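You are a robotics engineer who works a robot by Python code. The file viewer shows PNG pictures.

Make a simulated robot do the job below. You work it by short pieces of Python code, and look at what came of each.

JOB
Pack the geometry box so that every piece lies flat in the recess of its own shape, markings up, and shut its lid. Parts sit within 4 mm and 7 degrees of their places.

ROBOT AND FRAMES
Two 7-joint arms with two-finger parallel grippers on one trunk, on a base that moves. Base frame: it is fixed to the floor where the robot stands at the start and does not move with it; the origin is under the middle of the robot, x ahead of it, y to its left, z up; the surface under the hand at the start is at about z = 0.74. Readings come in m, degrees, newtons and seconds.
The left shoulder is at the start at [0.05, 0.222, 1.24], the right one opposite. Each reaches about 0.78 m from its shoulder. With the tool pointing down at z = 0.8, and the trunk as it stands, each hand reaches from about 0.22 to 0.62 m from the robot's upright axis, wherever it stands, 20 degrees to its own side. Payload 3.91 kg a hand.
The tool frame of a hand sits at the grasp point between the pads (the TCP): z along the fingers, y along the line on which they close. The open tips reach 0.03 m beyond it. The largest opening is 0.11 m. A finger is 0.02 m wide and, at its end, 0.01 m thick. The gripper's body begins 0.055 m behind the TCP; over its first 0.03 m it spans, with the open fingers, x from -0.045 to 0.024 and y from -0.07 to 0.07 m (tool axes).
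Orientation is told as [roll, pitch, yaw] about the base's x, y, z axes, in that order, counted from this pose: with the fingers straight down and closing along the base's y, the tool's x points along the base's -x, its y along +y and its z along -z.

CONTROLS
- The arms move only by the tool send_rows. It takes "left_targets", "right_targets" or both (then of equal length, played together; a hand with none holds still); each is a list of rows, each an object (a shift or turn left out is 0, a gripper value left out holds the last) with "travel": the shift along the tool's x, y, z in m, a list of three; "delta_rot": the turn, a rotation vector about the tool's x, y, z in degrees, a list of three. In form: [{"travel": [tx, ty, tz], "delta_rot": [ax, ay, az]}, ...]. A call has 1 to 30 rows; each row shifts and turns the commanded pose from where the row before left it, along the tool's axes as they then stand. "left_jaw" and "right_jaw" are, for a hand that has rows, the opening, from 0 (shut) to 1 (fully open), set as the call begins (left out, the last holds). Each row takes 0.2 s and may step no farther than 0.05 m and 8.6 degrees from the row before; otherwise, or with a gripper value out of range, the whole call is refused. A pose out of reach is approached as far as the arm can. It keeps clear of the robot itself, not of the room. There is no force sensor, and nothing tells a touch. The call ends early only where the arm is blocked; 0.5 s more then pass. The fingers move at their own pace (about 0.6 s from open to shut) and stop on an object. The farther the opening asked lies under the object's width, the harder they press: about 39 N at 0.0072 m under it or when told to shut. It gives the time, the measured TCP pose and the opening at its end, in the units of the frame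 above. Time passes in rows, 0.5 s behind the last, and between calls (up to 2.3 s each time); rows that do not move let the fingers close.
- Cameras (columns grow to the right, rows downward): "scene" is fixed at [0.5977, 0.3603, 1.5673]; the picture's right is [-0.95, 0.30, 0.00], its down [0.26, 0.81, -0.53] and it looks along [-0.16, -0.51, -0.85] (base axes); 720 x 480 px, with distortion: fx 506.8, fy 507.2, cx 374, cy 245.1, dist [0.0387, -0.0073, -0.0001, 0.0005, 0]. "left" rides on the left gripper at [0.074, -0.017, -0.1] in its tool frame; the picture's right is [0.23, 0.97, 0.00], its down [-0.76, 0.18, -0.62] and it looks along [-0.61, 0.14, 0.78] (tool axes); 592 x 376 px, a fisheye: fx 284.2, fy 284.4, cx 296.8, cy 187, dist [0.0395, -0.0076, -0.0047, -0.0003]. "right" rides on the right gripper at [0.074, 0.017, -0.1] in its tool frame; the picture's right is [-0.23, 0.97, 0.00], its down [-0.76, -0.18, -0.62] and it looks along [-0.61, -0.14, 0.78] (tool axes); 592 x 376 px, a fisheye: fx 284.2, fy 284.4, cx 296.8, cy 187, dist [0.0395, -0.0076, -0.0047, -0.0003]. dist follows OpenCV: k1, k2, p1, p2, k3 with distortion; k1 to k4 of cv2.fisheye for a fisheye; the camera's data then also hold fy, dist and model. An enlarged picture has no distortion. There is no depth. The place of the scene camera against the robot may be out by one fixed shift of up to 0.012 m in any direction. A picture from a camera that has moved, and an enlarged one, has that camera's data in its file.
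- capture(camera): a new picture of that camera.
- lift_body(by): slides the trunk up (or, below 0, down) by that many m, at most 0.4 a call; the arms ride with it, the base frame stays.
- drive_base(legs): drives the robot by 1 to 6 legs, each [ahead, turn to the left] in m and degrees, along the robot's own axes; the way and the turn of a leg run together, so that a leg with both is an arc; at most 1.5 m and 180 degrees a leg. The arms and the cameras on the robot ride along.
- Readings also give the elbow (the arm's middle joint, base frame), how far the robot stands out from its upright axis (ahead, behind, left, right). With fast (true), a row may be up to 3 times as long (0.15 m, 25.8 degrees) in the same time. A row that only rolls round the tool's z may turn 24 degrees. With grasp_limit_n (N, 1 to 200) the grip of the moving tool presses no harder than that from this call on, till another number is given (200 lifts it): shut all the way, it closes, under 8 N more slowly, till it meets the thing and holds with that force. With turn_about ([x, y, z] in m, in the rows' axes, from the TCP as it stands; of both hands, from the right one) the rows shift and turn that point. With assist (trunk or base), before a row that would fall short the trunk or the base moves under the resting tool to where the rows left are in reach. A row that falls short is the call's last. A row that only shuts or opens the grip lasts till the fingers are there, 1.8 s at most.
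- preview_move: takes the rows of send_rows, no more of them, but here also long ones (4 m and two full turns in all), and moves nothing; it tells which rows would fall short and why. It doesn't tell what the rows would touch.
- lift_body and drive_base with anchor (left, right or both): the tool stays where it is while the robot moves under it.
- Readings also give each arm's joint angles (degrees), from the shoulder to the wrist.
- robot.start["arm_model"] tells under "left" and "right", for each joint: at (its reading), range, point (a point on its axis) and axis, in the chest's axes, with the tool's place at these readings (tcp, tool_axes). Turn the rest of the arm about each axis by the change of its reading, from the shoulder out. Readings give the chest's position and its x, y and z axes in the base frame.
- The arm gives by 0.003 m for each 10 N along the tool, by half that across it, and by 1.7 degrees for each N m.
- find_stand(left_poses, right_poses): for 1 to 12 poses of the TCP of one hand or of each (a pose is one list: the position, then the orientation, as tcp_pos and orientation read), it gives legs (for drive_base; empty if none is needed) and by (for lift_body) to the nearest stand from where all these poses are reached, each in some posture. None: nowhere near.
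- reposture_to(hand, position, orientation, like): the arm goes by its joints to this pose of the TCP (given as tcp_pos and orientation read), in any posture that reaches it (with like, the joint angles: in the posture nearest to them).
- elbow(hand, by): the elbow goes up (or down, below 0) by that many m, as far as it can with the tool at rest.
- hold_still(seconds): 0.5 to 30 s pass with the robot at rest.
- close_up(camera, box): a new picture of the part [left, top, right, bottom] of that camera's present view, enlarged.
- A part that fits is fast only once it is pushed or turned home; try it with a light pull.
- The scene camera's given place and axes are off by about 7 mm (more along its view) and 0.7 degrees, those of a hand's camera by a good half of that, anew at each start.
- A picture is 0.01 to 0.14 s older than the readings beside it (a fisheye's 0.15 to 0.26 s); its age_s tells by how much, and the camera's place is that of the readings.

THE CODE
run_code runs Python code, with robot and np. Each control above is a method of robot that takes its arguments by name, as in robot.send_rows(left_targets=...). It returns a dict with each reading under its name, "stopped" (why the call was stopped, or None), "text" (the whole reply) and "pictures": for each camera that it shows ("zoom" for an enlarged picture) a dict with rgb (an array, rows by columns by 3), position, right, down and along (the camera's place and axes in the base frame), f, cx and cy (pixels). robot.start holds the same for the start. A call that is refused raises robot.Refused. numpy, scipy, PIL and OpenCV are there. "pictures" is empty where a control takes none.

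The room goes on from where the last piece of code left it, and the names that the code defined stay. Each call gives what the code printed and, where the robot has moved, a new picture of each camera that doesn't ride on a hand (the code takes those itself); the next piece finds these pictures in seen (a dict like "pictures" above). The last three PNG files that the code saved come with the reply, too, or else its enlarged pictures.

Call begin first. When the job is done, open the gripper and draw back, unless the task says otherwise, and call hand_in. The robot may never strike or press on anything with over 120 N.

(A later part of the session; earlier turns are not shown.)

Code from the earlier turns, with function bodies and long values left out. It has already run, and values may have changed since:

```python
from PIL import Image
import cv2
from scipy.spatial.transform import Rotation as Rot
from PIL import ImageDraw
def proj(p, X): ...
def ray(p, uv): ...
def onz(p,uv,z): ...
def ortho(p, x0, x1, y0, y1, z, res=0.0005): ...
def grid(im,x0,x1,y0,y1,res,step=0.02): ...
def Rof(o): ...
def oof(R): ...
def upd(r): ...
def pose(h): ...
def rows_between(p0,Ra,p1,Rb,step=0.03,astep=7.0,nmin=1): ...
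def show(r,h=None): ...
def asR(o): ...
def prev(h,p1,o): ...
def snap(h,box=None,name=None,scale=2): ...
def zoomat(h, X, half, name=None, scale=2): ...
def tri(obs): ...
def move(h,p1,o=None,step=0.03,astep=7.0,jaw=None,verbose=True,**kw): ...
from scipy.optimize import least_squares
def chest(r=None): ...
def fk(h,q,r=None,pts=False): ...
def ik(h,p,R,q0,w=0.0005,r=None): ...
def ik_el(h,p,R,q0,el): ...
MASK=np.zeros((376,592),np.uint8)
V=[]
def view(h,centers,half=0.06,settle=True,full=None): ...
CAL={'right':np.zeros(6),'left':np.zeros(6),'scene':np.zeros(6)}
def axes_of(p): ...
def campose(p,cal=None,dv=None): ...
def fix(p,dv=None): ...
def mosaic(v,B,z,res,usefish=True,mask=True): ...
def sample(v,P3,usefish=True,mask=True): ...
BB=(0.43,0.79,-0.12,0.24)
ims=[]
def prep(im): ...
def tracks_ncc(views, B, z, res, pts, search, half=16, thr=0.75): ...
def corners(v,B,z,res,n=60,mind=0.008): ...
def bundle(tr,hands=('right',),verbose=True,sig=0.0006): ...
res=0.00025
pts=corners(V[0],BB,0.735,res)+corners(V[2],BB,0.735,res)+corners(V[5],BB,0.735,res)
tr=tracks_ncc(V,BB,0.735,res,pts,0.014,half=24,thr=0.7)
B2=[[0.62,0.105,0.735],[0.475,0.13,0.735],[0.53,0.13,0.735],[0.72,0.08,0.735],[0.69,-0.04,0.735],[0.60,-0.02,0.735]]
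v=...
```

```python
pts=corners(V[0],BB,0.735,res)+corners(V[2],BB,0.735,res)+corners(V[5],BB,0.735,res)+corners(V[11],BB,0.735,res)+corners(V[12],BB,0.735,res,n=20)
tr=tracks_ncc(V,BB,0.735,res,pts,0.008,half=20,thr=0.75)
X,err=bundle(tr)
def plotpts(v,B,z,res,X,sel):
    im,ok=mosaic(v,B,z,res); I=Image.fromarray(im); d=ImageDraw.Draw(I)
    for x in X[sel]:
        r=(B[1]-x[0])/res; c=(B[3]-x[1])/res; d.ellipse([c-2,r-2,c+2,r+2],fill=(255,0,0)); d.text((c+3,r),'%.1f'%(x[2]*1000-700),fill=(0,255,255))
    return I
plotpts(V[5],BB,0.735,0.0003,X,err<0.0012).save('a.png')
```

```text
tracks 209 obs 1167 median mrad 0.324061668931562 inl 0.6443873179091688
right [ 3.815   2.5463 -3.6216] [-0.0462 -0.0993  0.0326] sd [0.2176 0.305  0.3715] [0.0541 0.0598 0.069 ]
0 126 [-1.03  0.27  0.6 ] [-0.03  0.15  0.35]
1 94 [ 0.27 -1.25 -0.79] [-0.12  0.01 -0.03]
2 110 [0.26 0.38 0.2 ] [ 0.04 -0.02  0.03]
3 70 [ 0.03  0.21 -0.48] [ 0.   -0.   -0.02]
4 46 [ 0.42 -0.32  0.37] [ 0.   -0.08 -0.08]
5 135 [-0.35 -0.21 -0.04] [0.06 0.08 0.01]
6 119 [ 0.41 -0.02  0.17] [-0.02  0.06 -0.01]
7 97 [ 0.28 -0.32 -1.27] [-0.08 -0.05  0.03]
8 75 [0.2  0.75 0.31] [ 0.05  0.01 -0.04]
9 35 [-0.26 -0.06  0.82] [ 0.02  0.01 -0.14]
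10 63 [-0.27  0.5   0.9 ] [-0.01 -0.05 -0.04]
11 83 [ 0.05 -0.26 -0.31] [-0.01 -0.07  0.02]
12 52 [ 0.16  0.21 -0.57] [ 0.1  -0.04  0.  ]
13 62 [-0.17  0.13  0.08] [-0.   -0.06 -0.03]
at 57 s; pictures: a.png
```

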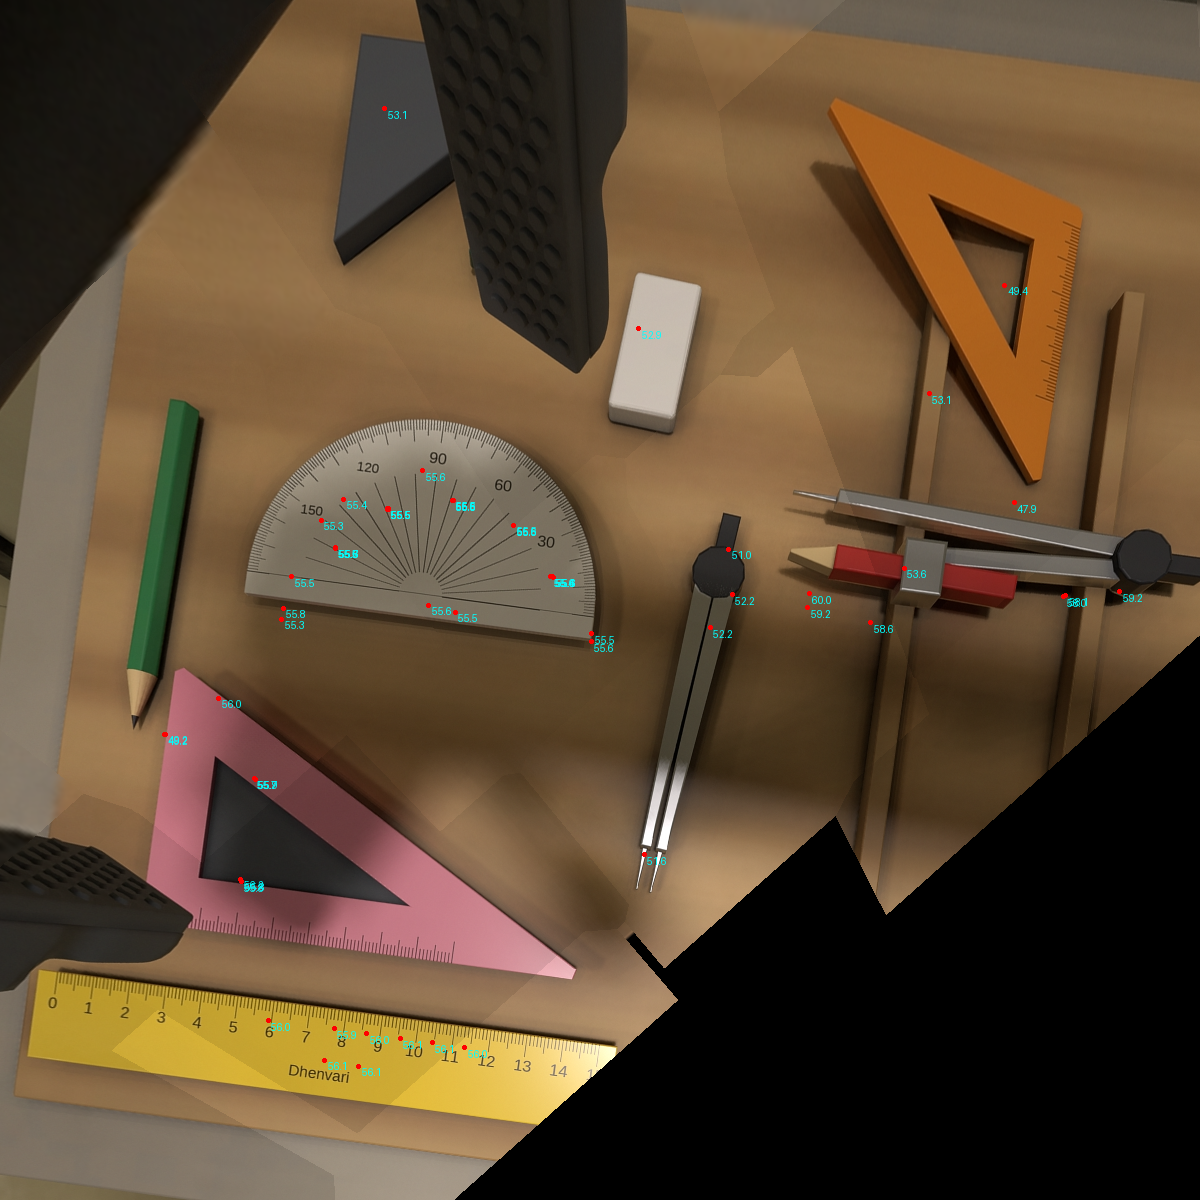

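```python
Z=0.7556
pts=sum([corners(V[i],BB,Z,res,n=80,mind=0.006) for i in (0,2,5,6,11,12)],[])
tr=tracks_ncc(V,BB,Z,res,pts,0.004,half=16,thr=0.8)
X,err=bundle(tr)
plotpts(V[5],BB,Z,0.0003,X,err<0.0008).save('a.png')
TRB=tr
for v in V[:4]: print([tuple(t['position']) for t in [v['fish']]+v['tiles']][:4], v['tcp'])
```

```text
tracks 332 obs 2381 median mrad 0.17675171383972393 inl 0.8152036959260814
right [ 3.6766  2.3783 -3.8001] [-0.1036 -0.0621  0.0526] sd [0.182  0.264  0.3467] [0.0409 0.0532 0.0601]
0 213 [-1.12  0.22  0.55] [-0.03  0.13  0.35]
1 149 [ 0.41 -1.41 -0.87] [-0.05  0.06 -0.03]
2 219 [0.24 0.48 0.22] [ 0.06 -0.03 -0.04]
3 135 [ 0.04  0.31 -0.65] [-0.04 -0.01 -0.02]
4 179 [ 0.46 -0.42  0.47] [ 0.02 -0.02 -0.05]
5 263 [-0.43 -0.19 -0.13] [0.05 0.02 0.03]
6 238 [ 0.38 -0.    0.02] [-0.02  0.01  0.02]
7 149 [ 0.27 -0.32 -1.47] [-0.08 -0.07  0.05]
8 172 [0.25 0.86 0.29] [ 0.04  0.01 -0.02]
9 151 [-0.27 -0.06  1.03] [ 0.05  0.05 -0.18]
10 126 [-0.22  0.53  0.86] [-0.04 -0.05 -0.05]
11 162 [ 0.08 -0.22 -0.42] [-0.06 -0.05 -0.02]
12 63 [ 0.04  0.26 -0.51] [ 0.06 -0.04 -0.03]
13 162 [-0.16 -0.06  0.61] [0.12 0.06 0.07]
[(np.float64(0.5261), np.float64(0.0766), np.float64(1.0288)), (np.float64(0.5261), np.float64(0.0766), np.float64(1.0288)), (np.float64(0.5261), np.float64(0.0766), np.float64(1.0288)), (np.float64(0.5261), np.float64(0.0766), np.float64(1.0288))] [0.5993 0.0799 0.9306]
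[(np.float64(0.561), np.float64(0.1469), np.float64(0.9701)), (np.float64(0.561), np.float64(0.1469), np.float64(0.9701)), (np.float64(0.561), np.float64(0.1469), np.float64(0.9701)), (np.float64(0.561), np.float64(0.1469), np.float64(0.9701))] [0.6206 0.0999 0.8686]
[(np.float64(0.6044), np.float64(0.1948), np.float64(0.9802)), (np.float64(0.6044), np.float64(0.1948), np.float64(0.9802)), (np.float64(0.6044), np.float64(0.1948), np.float64(0.9802)), (np.float64(0.6044), np.float64(0.1948), np.float64(0.9802))] [0.5996 0.121  0.8805]
[(np.float64(0.4955), np.float64(0.1591), np.float64(0.9704)), (np.float64(0.4955), np.float64(0.1591), np.float64(0.9704)), (np.float64(0.4955), np.float64(0.1591), np.float64(0.9704)), (np.float64(0.4955), np.float64(0.1591), np.float64(0.9704))] [0.5409 0.1002 0.8707]
at 57 s; pictures: a.png
```

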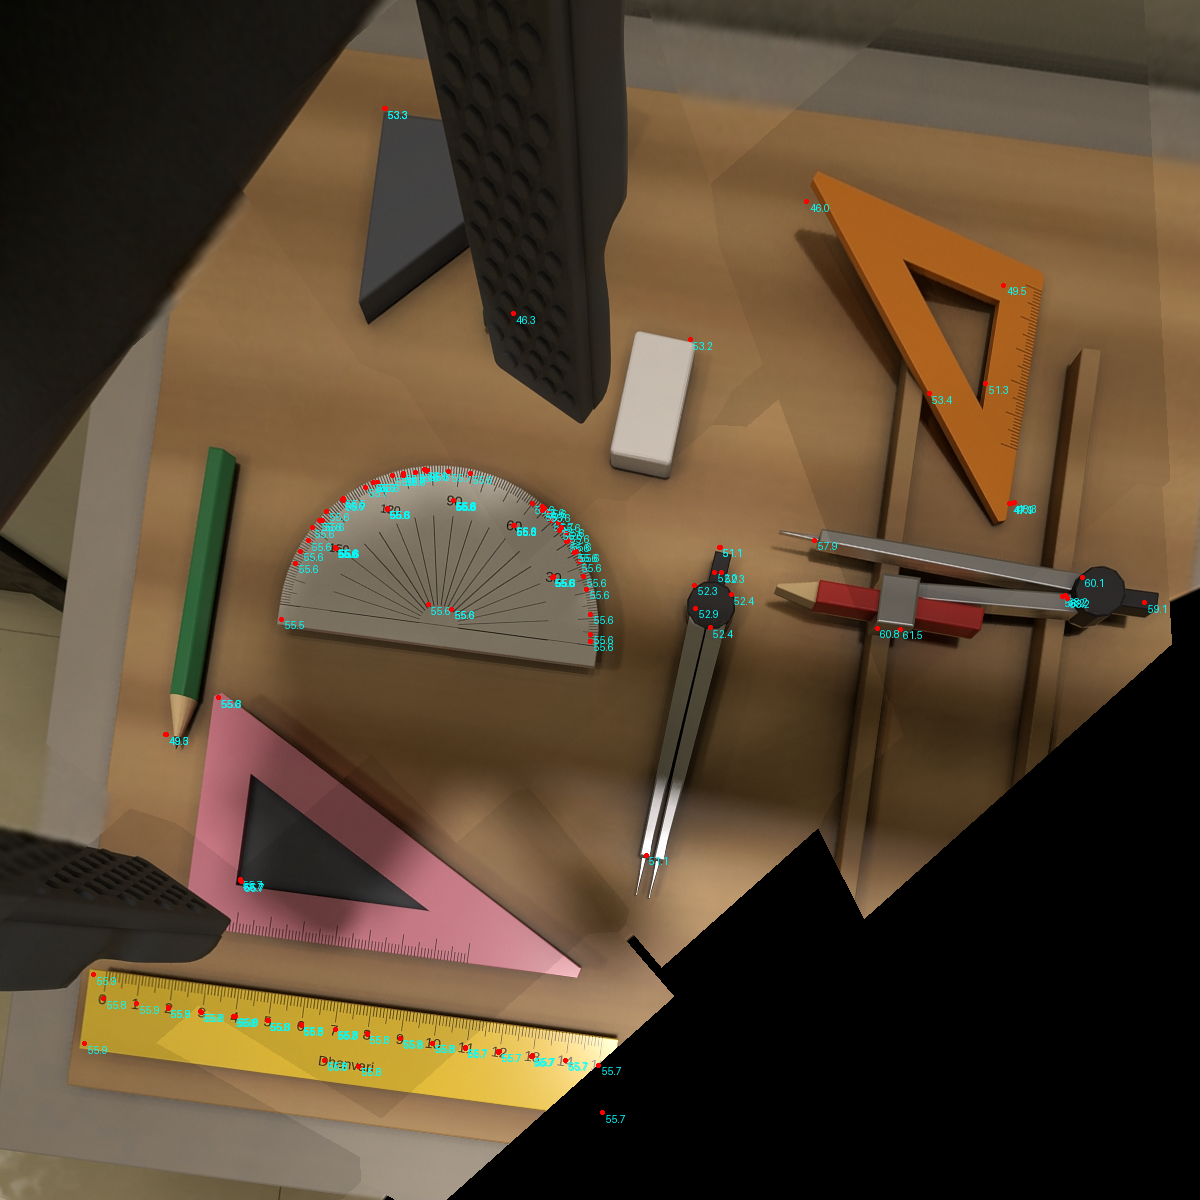

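```python
def wallgap(X): # distance to the side wall (baseboard line) and the back wall
    n=np.array([0.131,0.991]); return round(float((np.array(X[:2])-np.array([0.2248,-0.3762]))@n),3), round(float(-(np.array(X[:2])-np.array([0.7385,-0.4366]))@np.array([0.991,-0.131])),3)
BOX=[[0.45,-0.17,0.76],[0.51,-0.19,0.76],[0.46,-0.245,0.76],[0.43,-0.32,0.76],[0.495,-0.32,0.76]]
for tp,o in [([0.55,0.0,0.90],[0,0,0]),([0.48,-0.08,0.89],[0,0,-60]),([0.47,-0.14,0.88],[0,0,-97])]:
    r=move('right',tp,o); print(r['right_elbow'],wallgap(r['right_elbow']))
v=view('right',BOX); print(v['id'],len(v['tiles']))
Image.fromarray(v['fish']['rgb']).resize((1184,752)).save('a.png')
```

```text
right [0.5475, -0.0001, 0.9013] [-0.1, 0.0, -0.1] w 0.11 q [24.3, 74.7, -50.0, 121.9, 64.5, -77.4, 70.3]
[0.4364, -0.2564, 1.1616] (0.146, 0.323)
right [0.4814, -0.0795, 0.8886] [-0.2, 0.4, -60.0] w 0.11 q [10.0, 97.2, -56.4, 132.0, 60.9, -51.7, 133.7]
[0.4069, -0.2858, 1.2653] (0.113, 0.348)
right [0.4694, -0.1414, 0.8813] [0.1, 0.1, -97.5] w 0.11 q [13.3, 105.8, -70.2, 128.9, 60.6, -37.6, 164.9]
[0.3875, -0.289, 1.303] (0.108, 0.367)
14 5
at 64 s; pictures: scene, a.png
```

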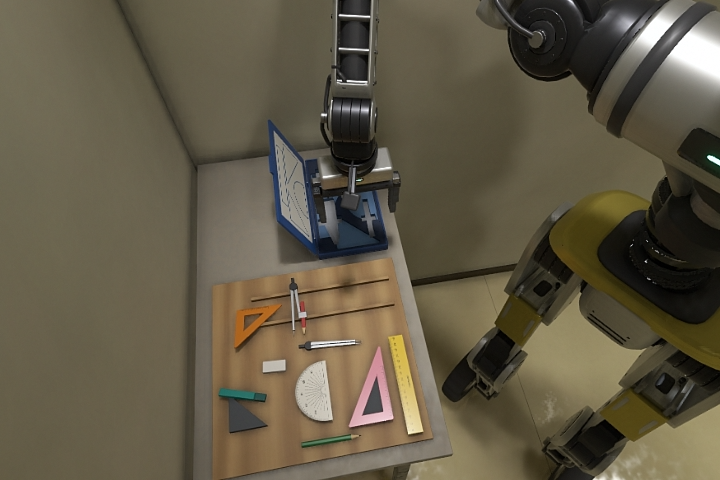

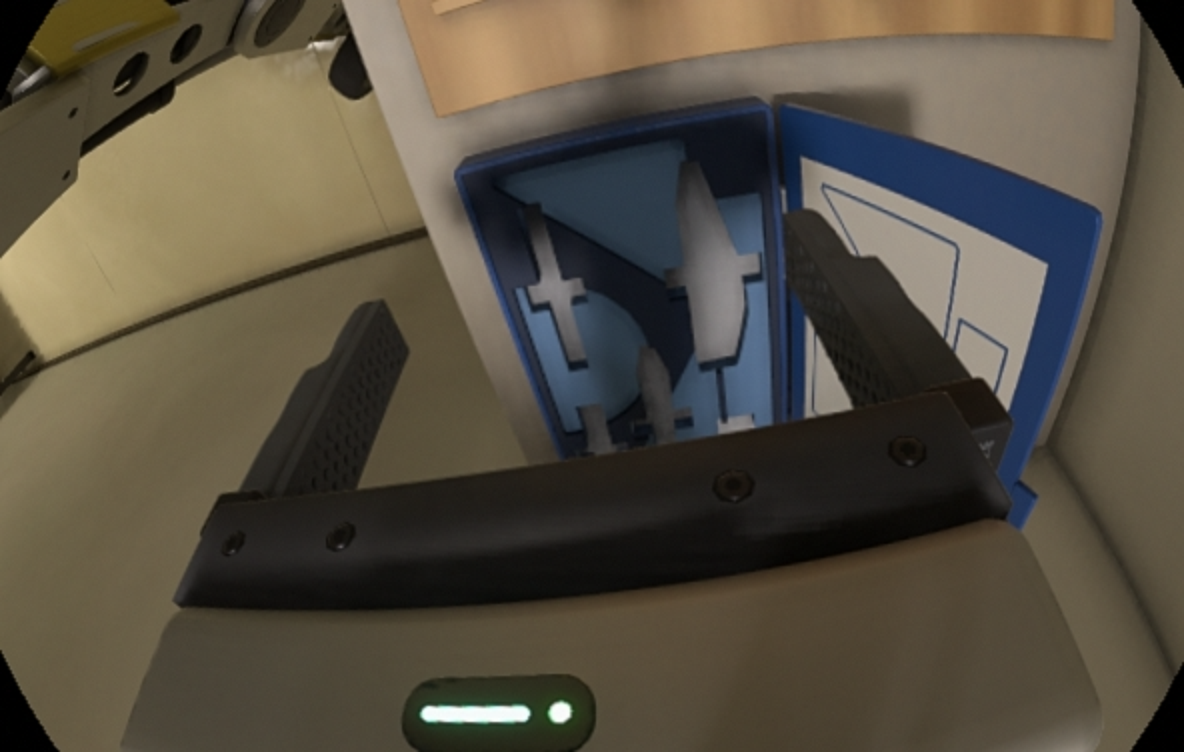

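```python
r=move('right',[0.50,-0.05,0.91],[0,0,-40]); print(r['right_elbow'],wallgap(r['right_elbow']))
r=move('right',[0.60,0.04,0.93],[0,0,0]); print(r['right_elbow'],wallgap(r['right_elbow']))
r=upd(robot.drive_base(legs=[[0.0,44.4],[0.08,0.0],[0.0,-55.0]]))
print(r['text'])
```

```text
right [0.4996, -0.0498, 0.9113] [0.0, -0.1, -39.6] w 0.11 q [15.9, 91.6, -52.1, 132.5, 64.7, -63.1, 113.2]
[0.4112, -0.2845, 1.2368] (0.115, 0.344)
right [0.5995, 0.0416, 0.9283] [-0.3, 0.2, 0.0] w 0.11 q [35.2, 62.9, -48.1, 112.0, 66.3, -89.9, 66.3]
[0.4704, -0.2141, 1.1292] (0.193, 0.295)
clock: 73.4
left_tcp_pos: [0.4174, 0.5568, 1.0009]
left_orientation: [-0.2, 0.2, 145.3]
left_grip_width: 0.1102
left_joint angles: [59.5, 65.5, -66.8, 127.6, -102.8, 93.3, 9.4]
left_elbow: [0.1964, 0.7421, 1.1801]
right_tcp_pos: [0.5952, 0.0289, 0.9285]
right_orientation: [-0.1, 0.1, -11.2]
right_grip_width: 0.11
right_joint angles: [35.0, 63.0, -48.1, 112.2, 66.2, -89.7, 66.6]
right_elbow: [0.4173, -0.1992, 1.1257]
trunk travel left (down, up): [-0.484, -0.002]
robot x, y, heading: [0.1528, 0.2296, 14.9]
stands out: [0.426, 0.293, 0.552, 0.552]
chest position: [0.1529, 0.2282, 1.2421]
chest axes: [[0.9662, 0.2578, 0.0], [-0.2578, 0.9662, -0.0003], [-0.0001, 0.0003, 1.0]]
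at 73 s; pictures: scene
```

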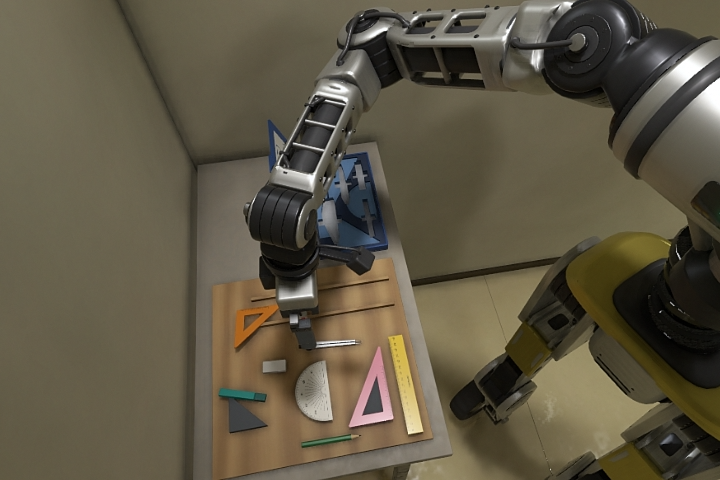

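```python
BOX=[[0.45,-0.17,0.76],[0.51,-0.19,0.76],[0.46,-0.245,0.76],[0.43,-0.32,0.76],[0.495,-0.32,0.76]]
def go(tp,o=None,**kw):
    r=move('right',tp,o,**kw); print('   elbow',r['right_elbow'],wallgap(r['right_elbow'])); return r
go([0.55,0.10,0.89],[0,0,-10]); v=view('right',B2[:4]); print(v['id'])
go([0.48,-0.08,0.89],[0,0,-50])
for tp,o in [([0.47,-0.19,0.87],[0,0,-97]),([0.46,-0.27,0.87],[0,0,-97]),([0.46,-0.27,0.87],[0,0,-50]),([0.45,-0.24,0.87],[0,10,-7]),([0.47,-0.2,0.87],[0,0,45]),([0.47,-0.2,0.87],[0,0,83])]:
    r=go(tp,o)
    if wallgap(r['right_elbow'])[0]<0.095: print('close to wall'); break
    v=view('right',BOX); print(v['id'],len(v['tiles']))
Image.fromarray(v['fish']['rgb']).resize((1184,752)).save('a.png')
```

```text
right [0.5508, 0.0988, 0.8896] [0.0, 0.1, -10.0] w 0.11 q [32.5, 52.0, -54.4, 116.5, 55.6, -91.8, 78.0]
   elbow [0.4252, -0.1598, 1.0829] (0.241, 0.347)
15
right [0.4804, -0.079, 0.8895] [0.3, 0.0, -49.8] w 0.11 q [6.8, 96.8, -50.5, 127.9, 65.3, -51.9, 107.7]
   elbow [0.3458, -0.2551, 1.264] (0.136, 0.413)
right [0.469, -0.1903, 0.8711] [0.0, -0.1, -97.1] w 0.11 q [5.8, 106.3, -63.7, 114.0, 81.4, -31.3, 130.3]
   elbow [0.3349, -0.2504, 1.3081] (0.139, 0.424)
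16 5
right [0.4594, -0.2702, 0.8688] [0.0, 0.0, -97.0] w 0.11 q [9.1, 107.9, -73.4, 101.2, 107.4, -26.1, 98.2]
   elbow [0.3282, -0.2524, 1.3163] (0.136, 0.431)
17 4
right [0.4603, -0.2704, 0.8727] [0.0, -0.1, -49.9] w 0.11 q [14.3, 107.8, -76.9, 101.5, 105.1, -27.7, 52.3]
   elbow [0.3206, -0.2563, 1.3112] (0.131, 0.438)
18 4
right [0.4497, -0.24, 0.8688] [-0.3, 10.3, -6.9] w 0.11 q [16.1, 104.3, -72.7, 102.3, 101.0, -43.0, 15.6]
   elbow [0.3248, -0.2603, 1.2954] (0.128, 0.433)
19 5
right [0.4695, -0.1991, 0.8704] [-0.2, -0.3, 45.2] w 0.11 q [15.3, 105.5, -71.7, 112.5, 82.7, -32.9, -15.9]
   elbow [0.3253, -0.2569, 1.3027] (0.131, 0.433)
20 4
right [0.4707, -0.2005, 0.8714] [-0.1, -0.4, 83.0] w 0.11 q [13.5, 105.6, -70.3, 111.9, 84.2, -32.3, -55.0]
   elbow [0.3277, -0.2573, 1.304] (0.131, 0.431)
21 3
at 91 s; pictures: scene, a.png
```

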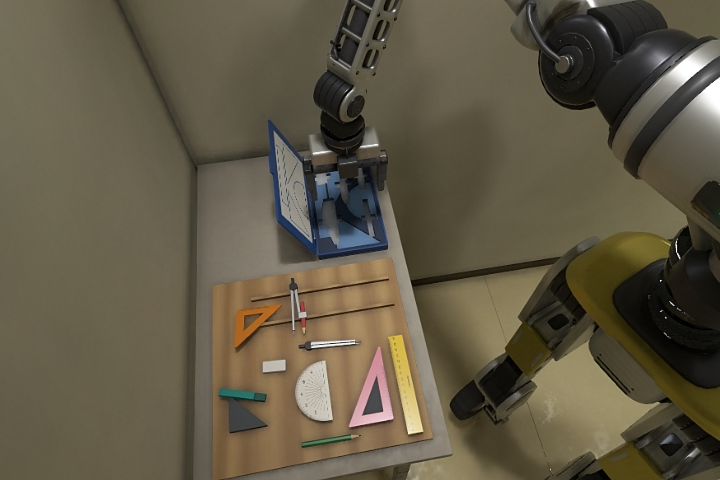

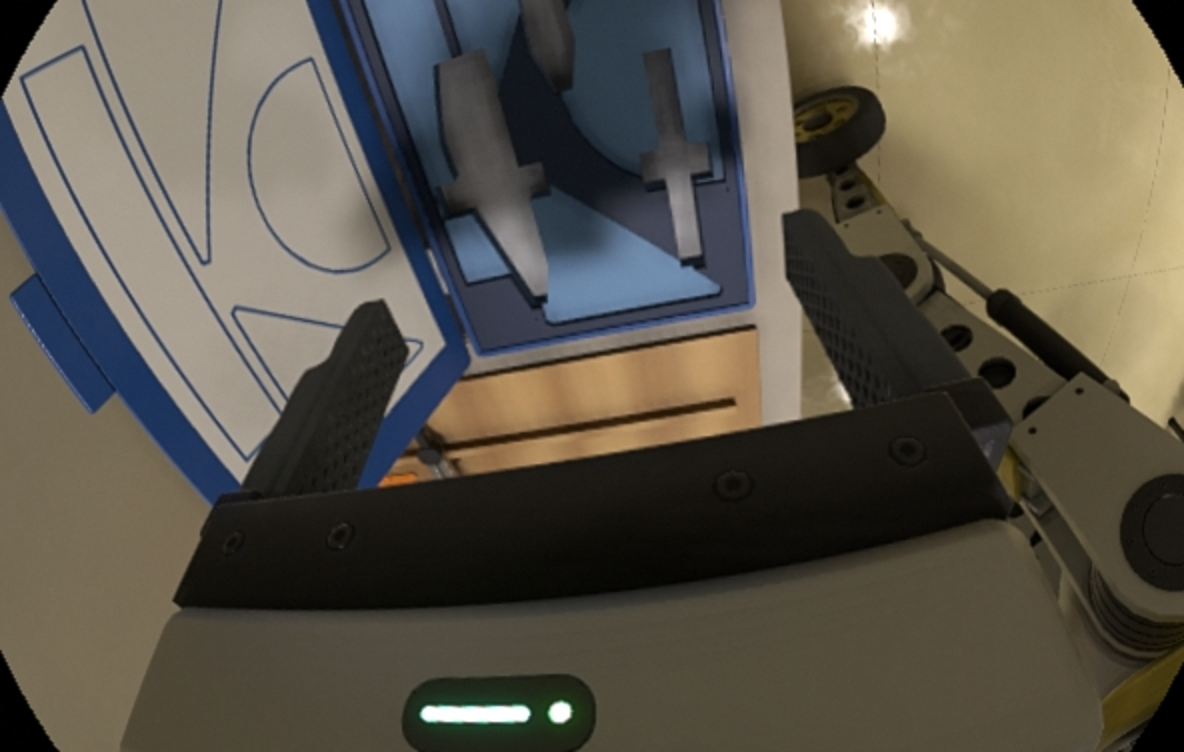

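```python
BX=(0.37,0.57,-0.39,-0.10)
ims=[]
for v in V[16:22]:
    im,ok=mosaic(v,BX,0.76,0.0005); im=(255*(im/255.)**0.65).astype(np.uint8); im[~ok]//=2; ims.append(im)
Image.fromarray(np.vstack([np.hstack(ims[:3]),np.hstack(ims[3:6])])).save('a.png')
pts=sum([corners(V[i],BX,0.76,res,n=80,mind=0.005) for i in (16,17,19,20,21)],[])
TRX=tracks_ncc(V[16:22],BX,0.76,res,pts,0.004,half=12,thr=0.8)
pts=sum([corners(V[i],BB,Z,res,n=80,mind=0.006) for i in (15,)],[])
TR15=tracks_ncc([V[i] for i in (0,2,4,5,6,15)],BB,Z,res,pts,0.004,half=16,thr=0.8)
X,err=bundle(TRB+TR15+TRX)
n0=len(TRB)+len(TR15)
plotpts(V[19],BX,0.76,0.0002,X[n0:],err[n0:]<0.001).save('b.png')
```

```text
tracks 568 obs 3316 median mrad 0.18213766278700036 inl 0.8109167671893848
right [ 3.8397  2.3193 -3.9194] [-0.1149 -0.093   0.0468] sd [0.1531 0.2535 0.33  ] [0.0352 0.048  0.0551]
0 248 [-1.17  0.23  0.71] [-0.01  0.13  0.36]
1 149 [ 0.36 -1.35 -0.8 ] [-0.04  0.06 -0.03]
2 265 [0.15 0.61 0.29] [ 0.06 -0.04 -0.04]
3 135 [-0.12  0.39 -0.56] [-0.03 -0.01 -0.02]
4 224 [ 0.27 -0.39  0.57] [ 0.04 -0.01 -0.04]
5 315 [-0.49 -0.15 -0.04] [0.06 0.04 0.04]
6 292 [0.37 0.08 0.11] [-0.02  0.03  0.03]
7 149 [ 0.24 -0.28 -1.41] [-0.06 -0.06  0.04]
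8 172 [0.2  0.88 0.31] [ 0.05  0.01 -0.02]
9 151 [-0.35 -0.03  1.09] [ 0.06  0.05 -0.16]
10 126 [-0.3   0.55  0.96] [-0.02 -0.05 -0.05]
11 162 [ 0.13 -0.27 -0.37] [-0.05 -0.05 -0.02]
12 63 [ 0.04  0.24 -0.46] [ 0.05 -0.04 -0.02]
13 162 [-0.07 -0.14  0.7 ] [0.12 0.07 0.08]
15 59 [ 0.74 -0.37 -1.1 ] [-0.09 -0.01 -0.07]
16 56 [-0.05 -0.32  0.33] [-0.05 -0.02 -0.09]
17 86 [ 0.25  0.14 -0.57] [0.08 0.01 0.02]
18 136 [-0.21 -0.17  0.17] [-0.08  0.05  0.05]
19 149 [ 0.01  0.15 -0.03] [-0.05 -0.01 -0.01]
20 138 [-0.4   0.43  0.04] [0.07 0.05 0.06]
21 79 [ 0.4  -0.23  0.06] [-0.02 -0.08 -0.03]
at 91 s; pictures: a.png, b.png
```

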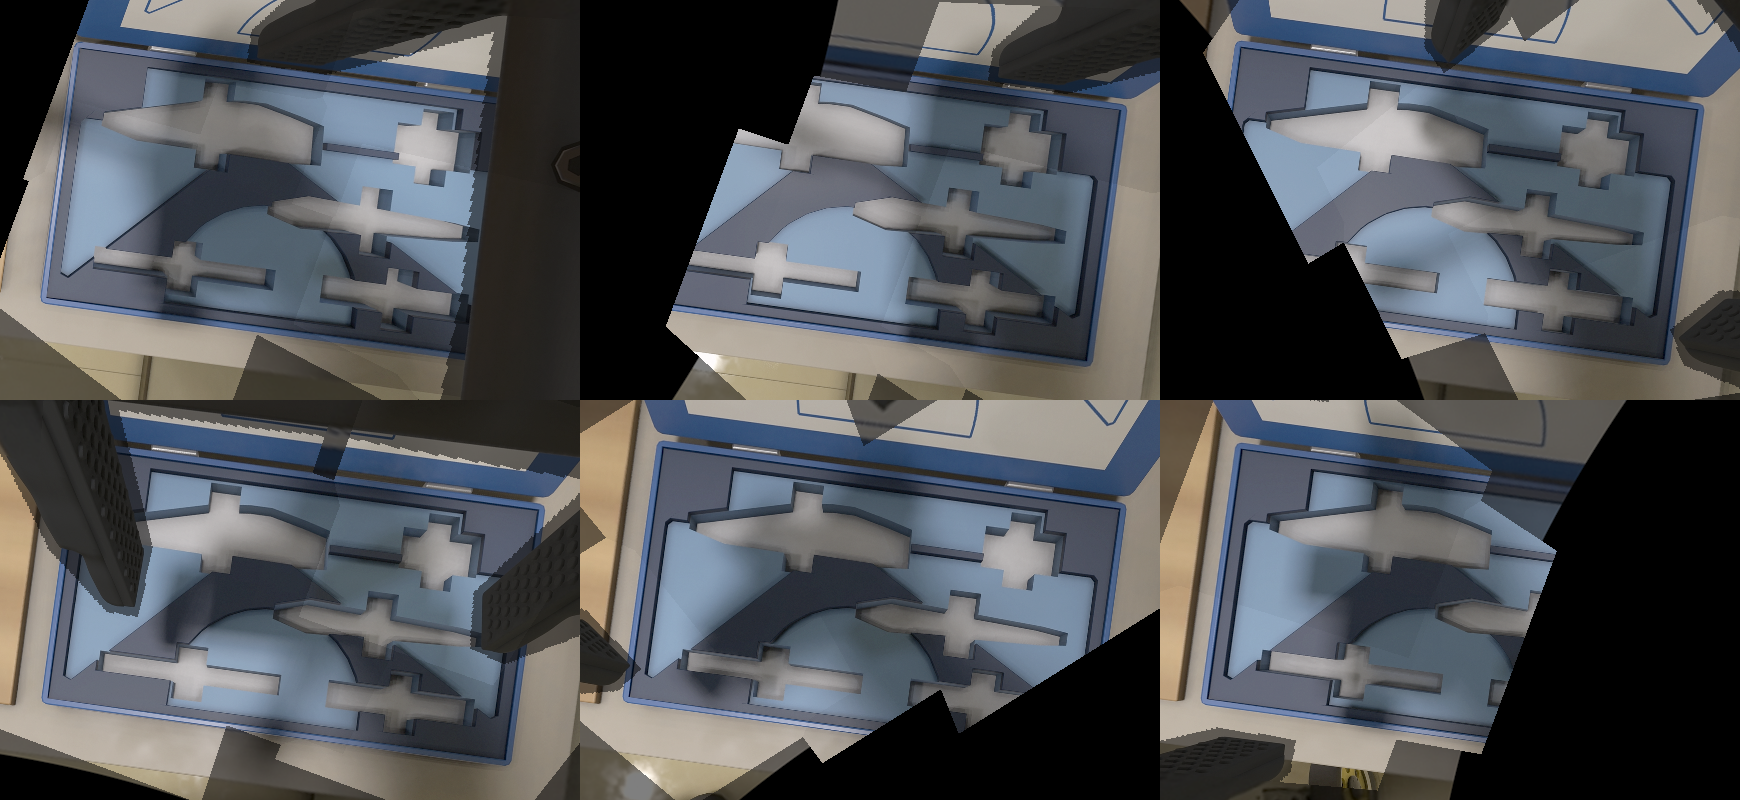

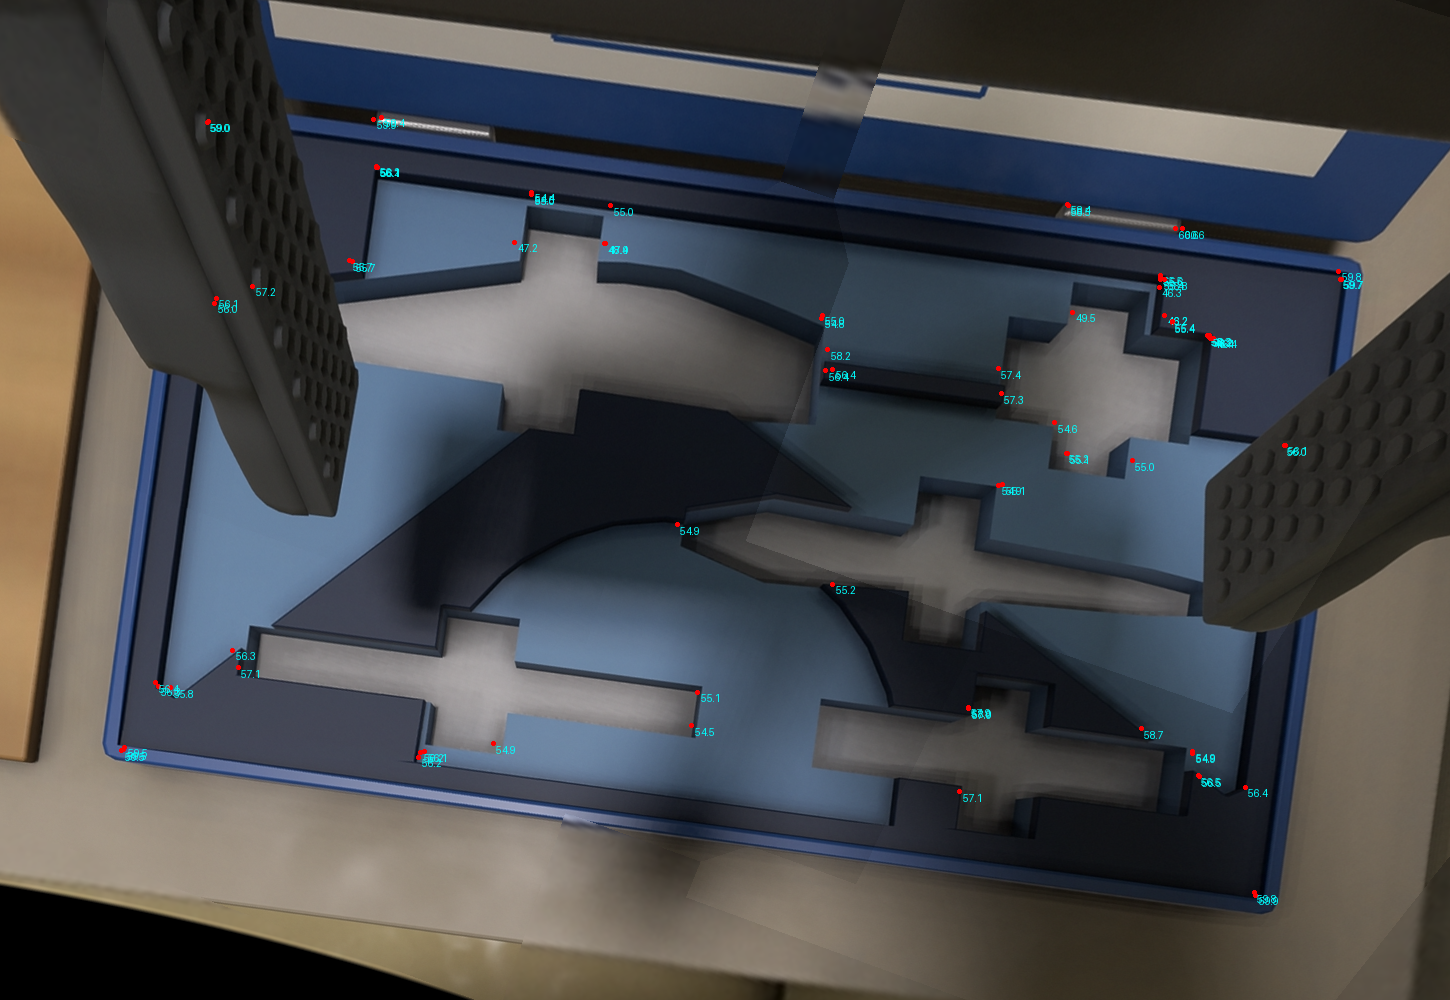

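```python
def frame(x,y,yaw):
    a=np.radians(yaw); return np.array([x,y]),np.array([np.cos(a),np.sin(a)]),np.array([np.sin(a),-np.cos(a)])  # origin, a (picture up), b (picture right)
def f2w(F,a,b,z=None):
    p=F[0]+F[1]*a+F[2]*b; return p if z is None else np.r_[p,z]
def w2f(F,X):
    d=np.asarray(X)[...,:2]-F[0]; return np.stack([d@F[1],d@F[2]],-1)
def rect(v,F,A,z,res,usefish=True,mask=True):
    a0,a1,b0,b1=A
    aa=a1-res*np.arange(int(round((a1-a0)/res))); bb=b0+res*np.arange(int(round((b1-b0)/res)))
    Bm,Am=np.meshgrid(bb,aa); XY=F[0]+Am[...,None]*F[1]+Bm[...,None]*F[2]
    Zm=z(XY[...,0],XY[...,1]) if callable(z) else np.full(Am.shape,z)
    return sample(v,np.dstack([XY,Zm]),usefish,mask)
def comp(views,F,A,z,res):
    st=[]
    for v in views:
        im,ok=rect(v,F,A,z,res,False); im=im.astype(np.float32); im[~ok]=np.nan; st.append(im)
    import warnings
    with warnings.catch_warnings():
        warnings.simplefilter('ignore'); return np.nan_to_num(np.nanmean(st,0)).astype(np.uint8)
def gam(im,g=0.65): return (255*(im/255.)**g).astype(np.uint8)
def fgrid(im,A,res,step=0.01,alpha=45):
    a0,a1,b0,b1=A; I=Image.fromarray(im).convert('RGB'); d=ImageDraw.Draw(I,'RGBA')
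    for a in np.arange(np.ceil(a0/step-1e-6)*step,a1+1e-9,step):
        r=(a1-a)/res; d.line([(0,r),(I.width,r)],fill=(255,0,0,alpha)); d.text((2,r),'%d'%round(a*1000),fill=(255,255,0,255))
    for b in np.arange(np.ceil(b0/step-1e-6)*step,b1+1e-9,step):
        c=(b-b0)/res; d.line([(c,0),(c,I.height)],fill=(255,0,0,alpha)); d.text((c+2,2),'%d'%round(b*1000),fill=(255,255,0,255))
    return I
FB=frame(0.4204,-0.1246,-7.34)
A=(-0.01,0.14,-0.01,0.13)
fgrid(gam(comp(V[16:22],FB,A,0.755,0.000125)),A,0.000125).save('a.png')
A=(-0.01,0.14,0.10,0.24)
fgrid(gam(comp(V[16:22],FB,A,0.755,0.000125)),A,0.000125).save('b.png')
```

```text
at 91 s; pictures: a.png, b.png
```

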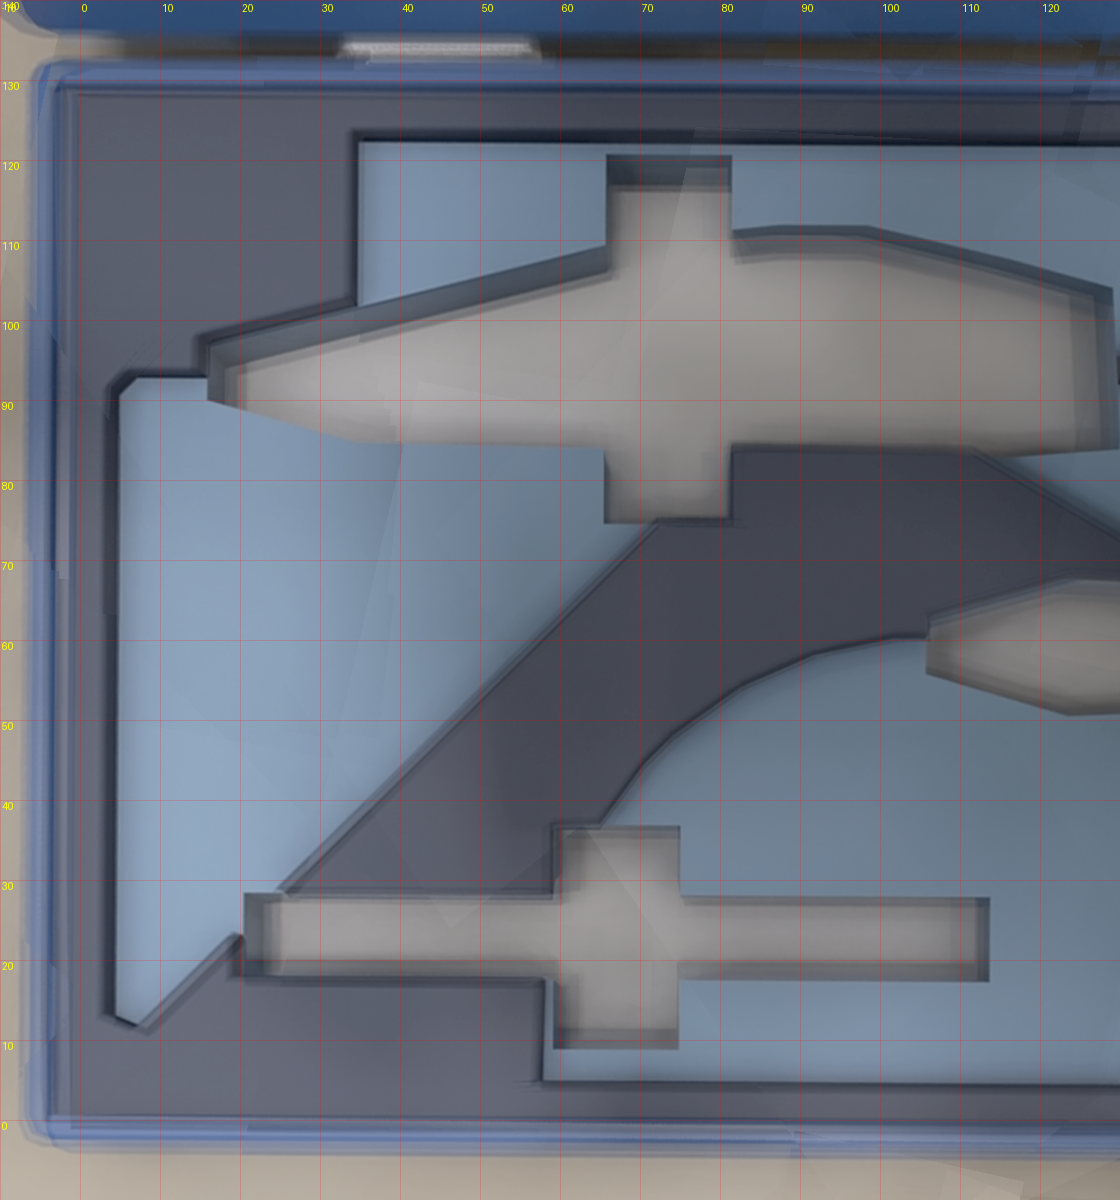

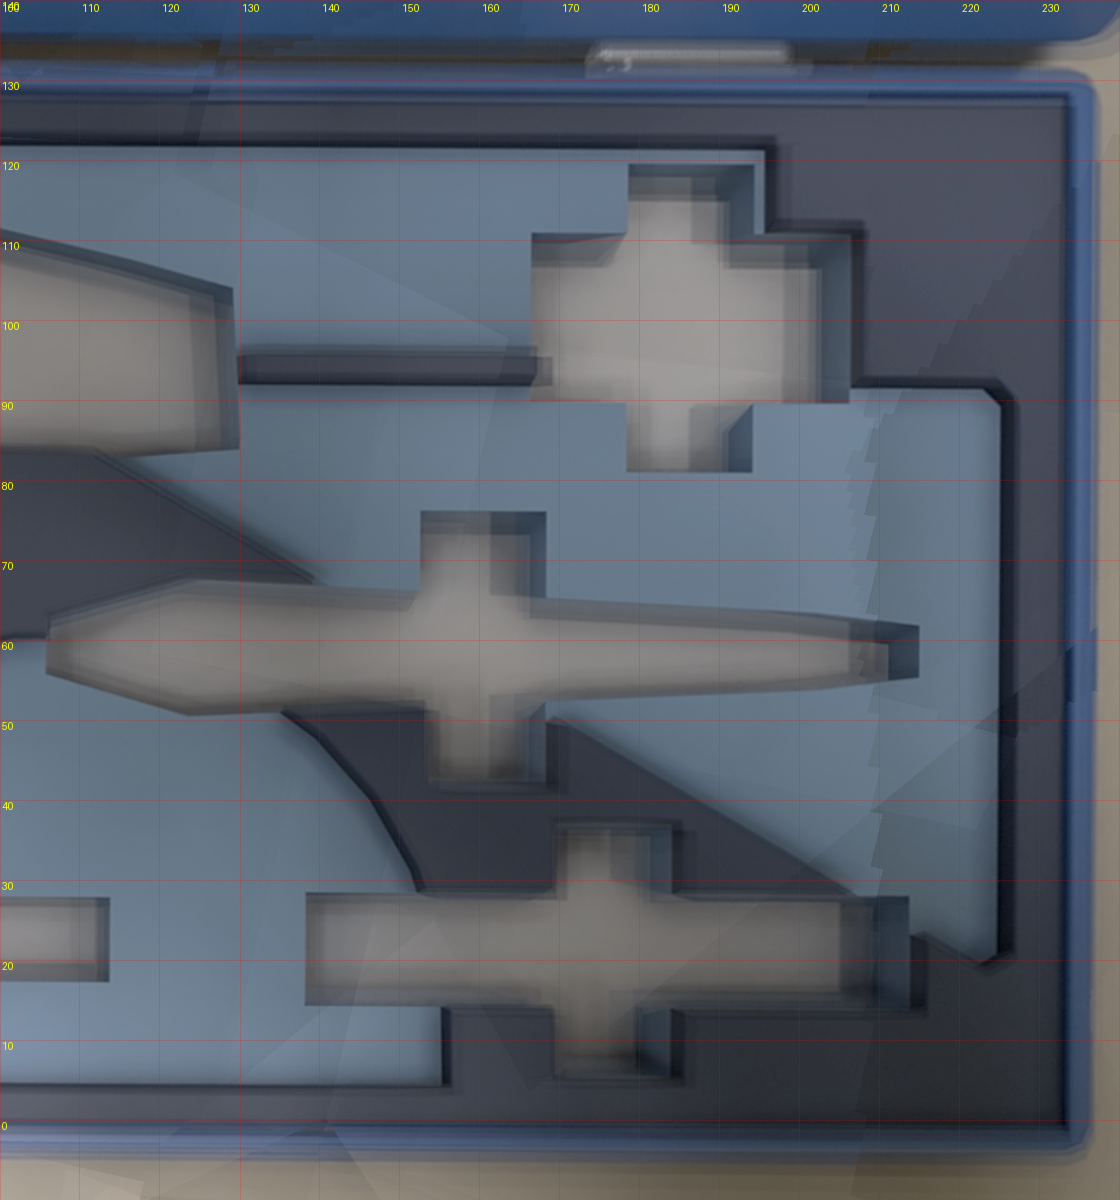

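```python
REC={ # (b,a) in mm in the box frame FB
'pencil':[(20.6,28.4),(113.75,27.75),(113.6,17.4),(20.5,17.9)],
'compass':[(16,97.1),(15.9,90),(34.4,84.75),(65.6,84.3),(117.5,82.9),(129.9,83.9),(129.1,104),(98.5,111.75),(87.5,111.75),(81.5,111.25),(65.75,109.4)],
'divider':[(105.9,62.75),(105.75,55.75),(123.5,50.6),(202.5,54),(214.9,55.4),(214.9,61.75),(202.5,63.4),(123.75,67.9)],
'case':[(138.25,28.5),(213.6,28),(213.5,13.9),(138.1,14.4)],
'eraser':[(166.5,110.9),(206.4,110.75),(206.25,89.5),(166.4,89.75)]}
VB=[V[i] for i in list(range(14))+[15]]
FW=frame(0.0,0.0,0.0)   # a = x, b = -y
A=(0.50,0.70,-0.07,0.12)
fgrid(gam(comp(VB,FW,A,0.7525,0.00016),0.8),A,0.00016).save('a.png')
A=(0.43,0.68,-0.225,-0.04)
fgrid(gam(comp(VB,FW,A,0.7557,0.0002),0.8),A,0.0002).save('b.png')
```

```text
at 91 s; pictures: a.png, b.png
```

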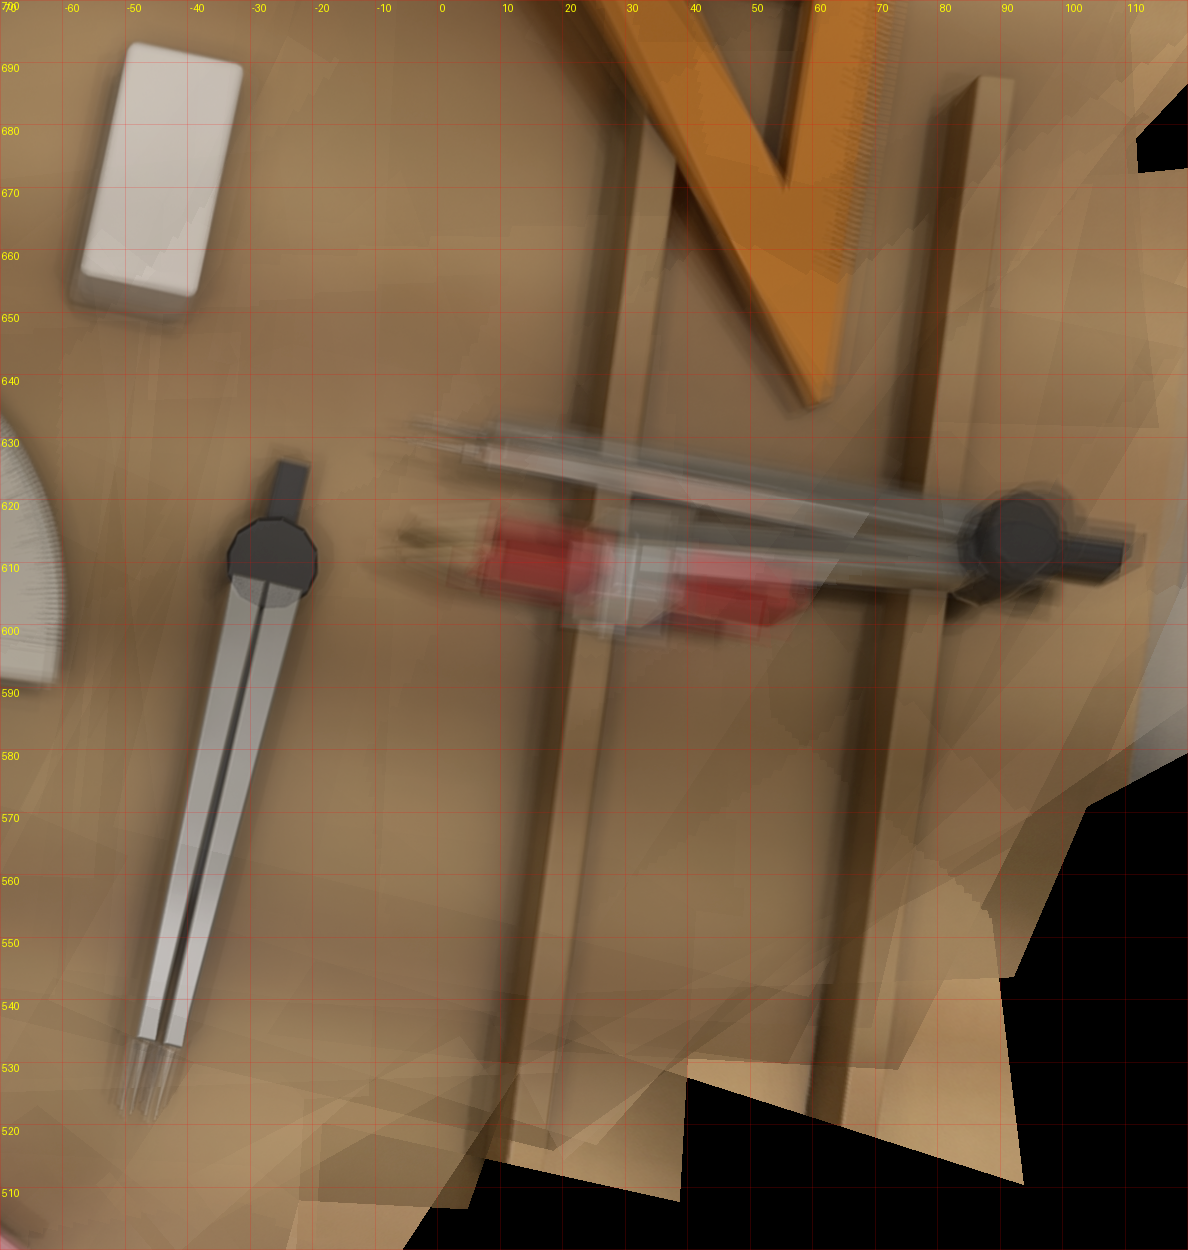

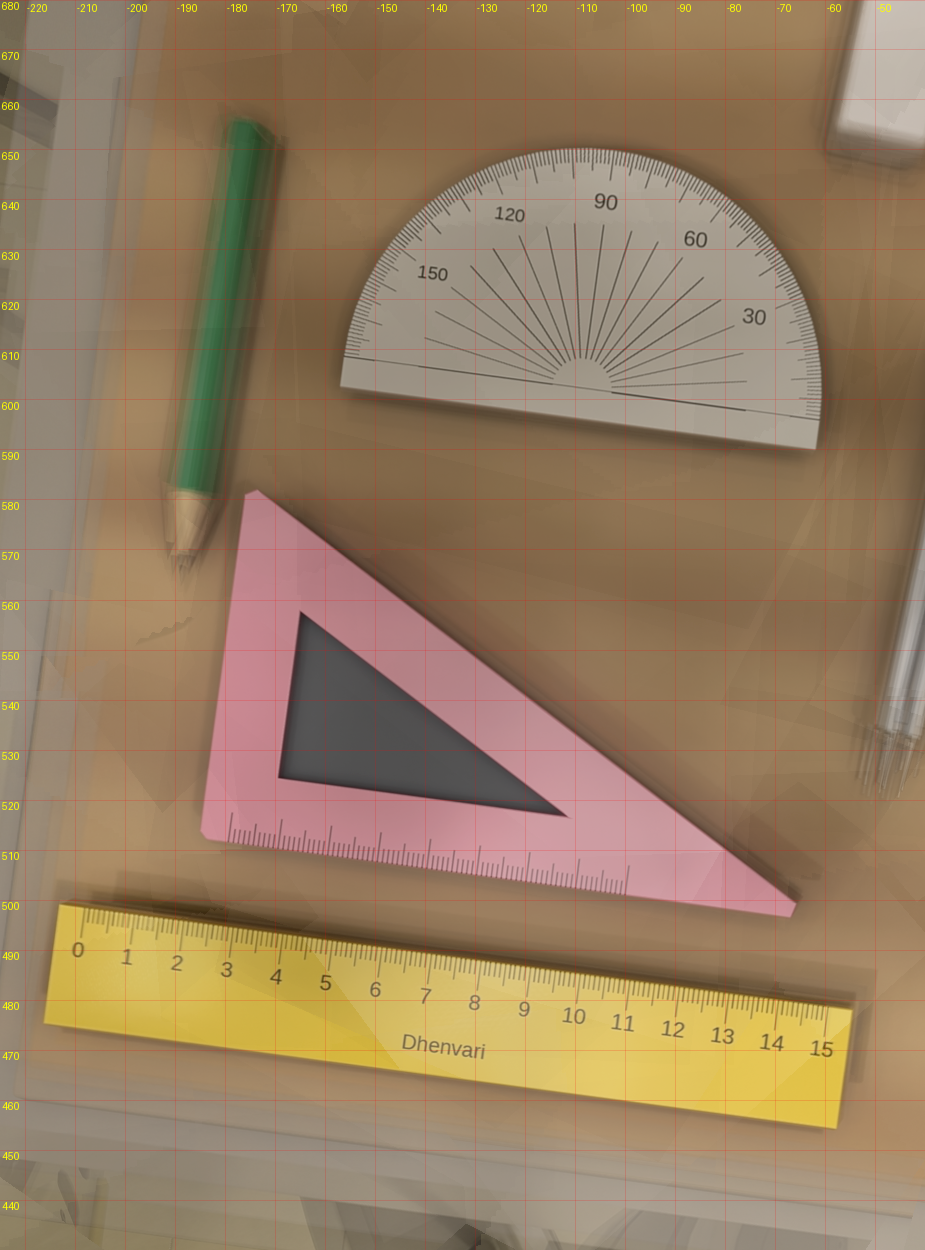

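```python
go([0.47,-0.12,0.88],[0,0,10]); go([0.55,0.05,0.88],[0,0,-7])
def toolview(pts,half=0.03):
    upd(robot.hold_still(seconds=0.5)); p,R=pose('right')
    return view('right',[p+R@np.array(x) for x in pts],half=half,settle=False)
def toolrect(v,o,ea,eb,A,res,mask=False):
    # plane in tool axes: o + a*ea + b*eb ; a up, b right
    a0,a1,b0,b1=A
    aa=a1-res*np.arange(int(round((a1-a0)/res))); bb=b0+res*np.arange(int(round((b1-b0)/res)))
    Bm,Am=np.meshgrid(bb,aa); T=np.array(o)+Am[...,None]*np.array(ea)+Bm[...,None]*np.array(eb)
    v2=dict(v); v2['dv']=None
    return sample(v2,v['tcp']+T@v['R'].T,True,mask)
v=toolview([[0,0.055,0.012],[0,-0.055,0.012]]); VF=v
A=(-0.04,0.02,-0.025,0.025); ims=[]
for s in (1,-1):
    im,_=toolrect(v,[0,s*0.055,0],[0,0,-1],[1,0,0],A,0.00008); ims.append(np.array(fgrid(gam(im,0.5),A,0.00008,0.005)))
Image.fromarray(np.hstack(ims)).save('a.png')
Image.fromarray(gam(np.hstack([t['rgb'] for t in v['tiles']]),0.6)).save('b.png')
```

```text
right [0.4684, -0.1219, 0.8807] [0.0, 0.2, 10.0] w 0.11 q [21.1, 100.5, -69.9, 123.8, 67.8, -45.1, 39.7]
   elbow [0.3292, -0.2629, 1.2772] (0.126, 0.428)
right [0.5517, 0.0509, 0.8798] [-0.3, 0.1, -7.0] w 0.11 q [35.7, 63.0, -62.0, 116.6, 60.0, -81.1, 72.1]
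   elbow [0.4194, -0.1982, 1.1254] (0.202, 0.347)
at 96 s; pictures: scene, a.png, b.png
```

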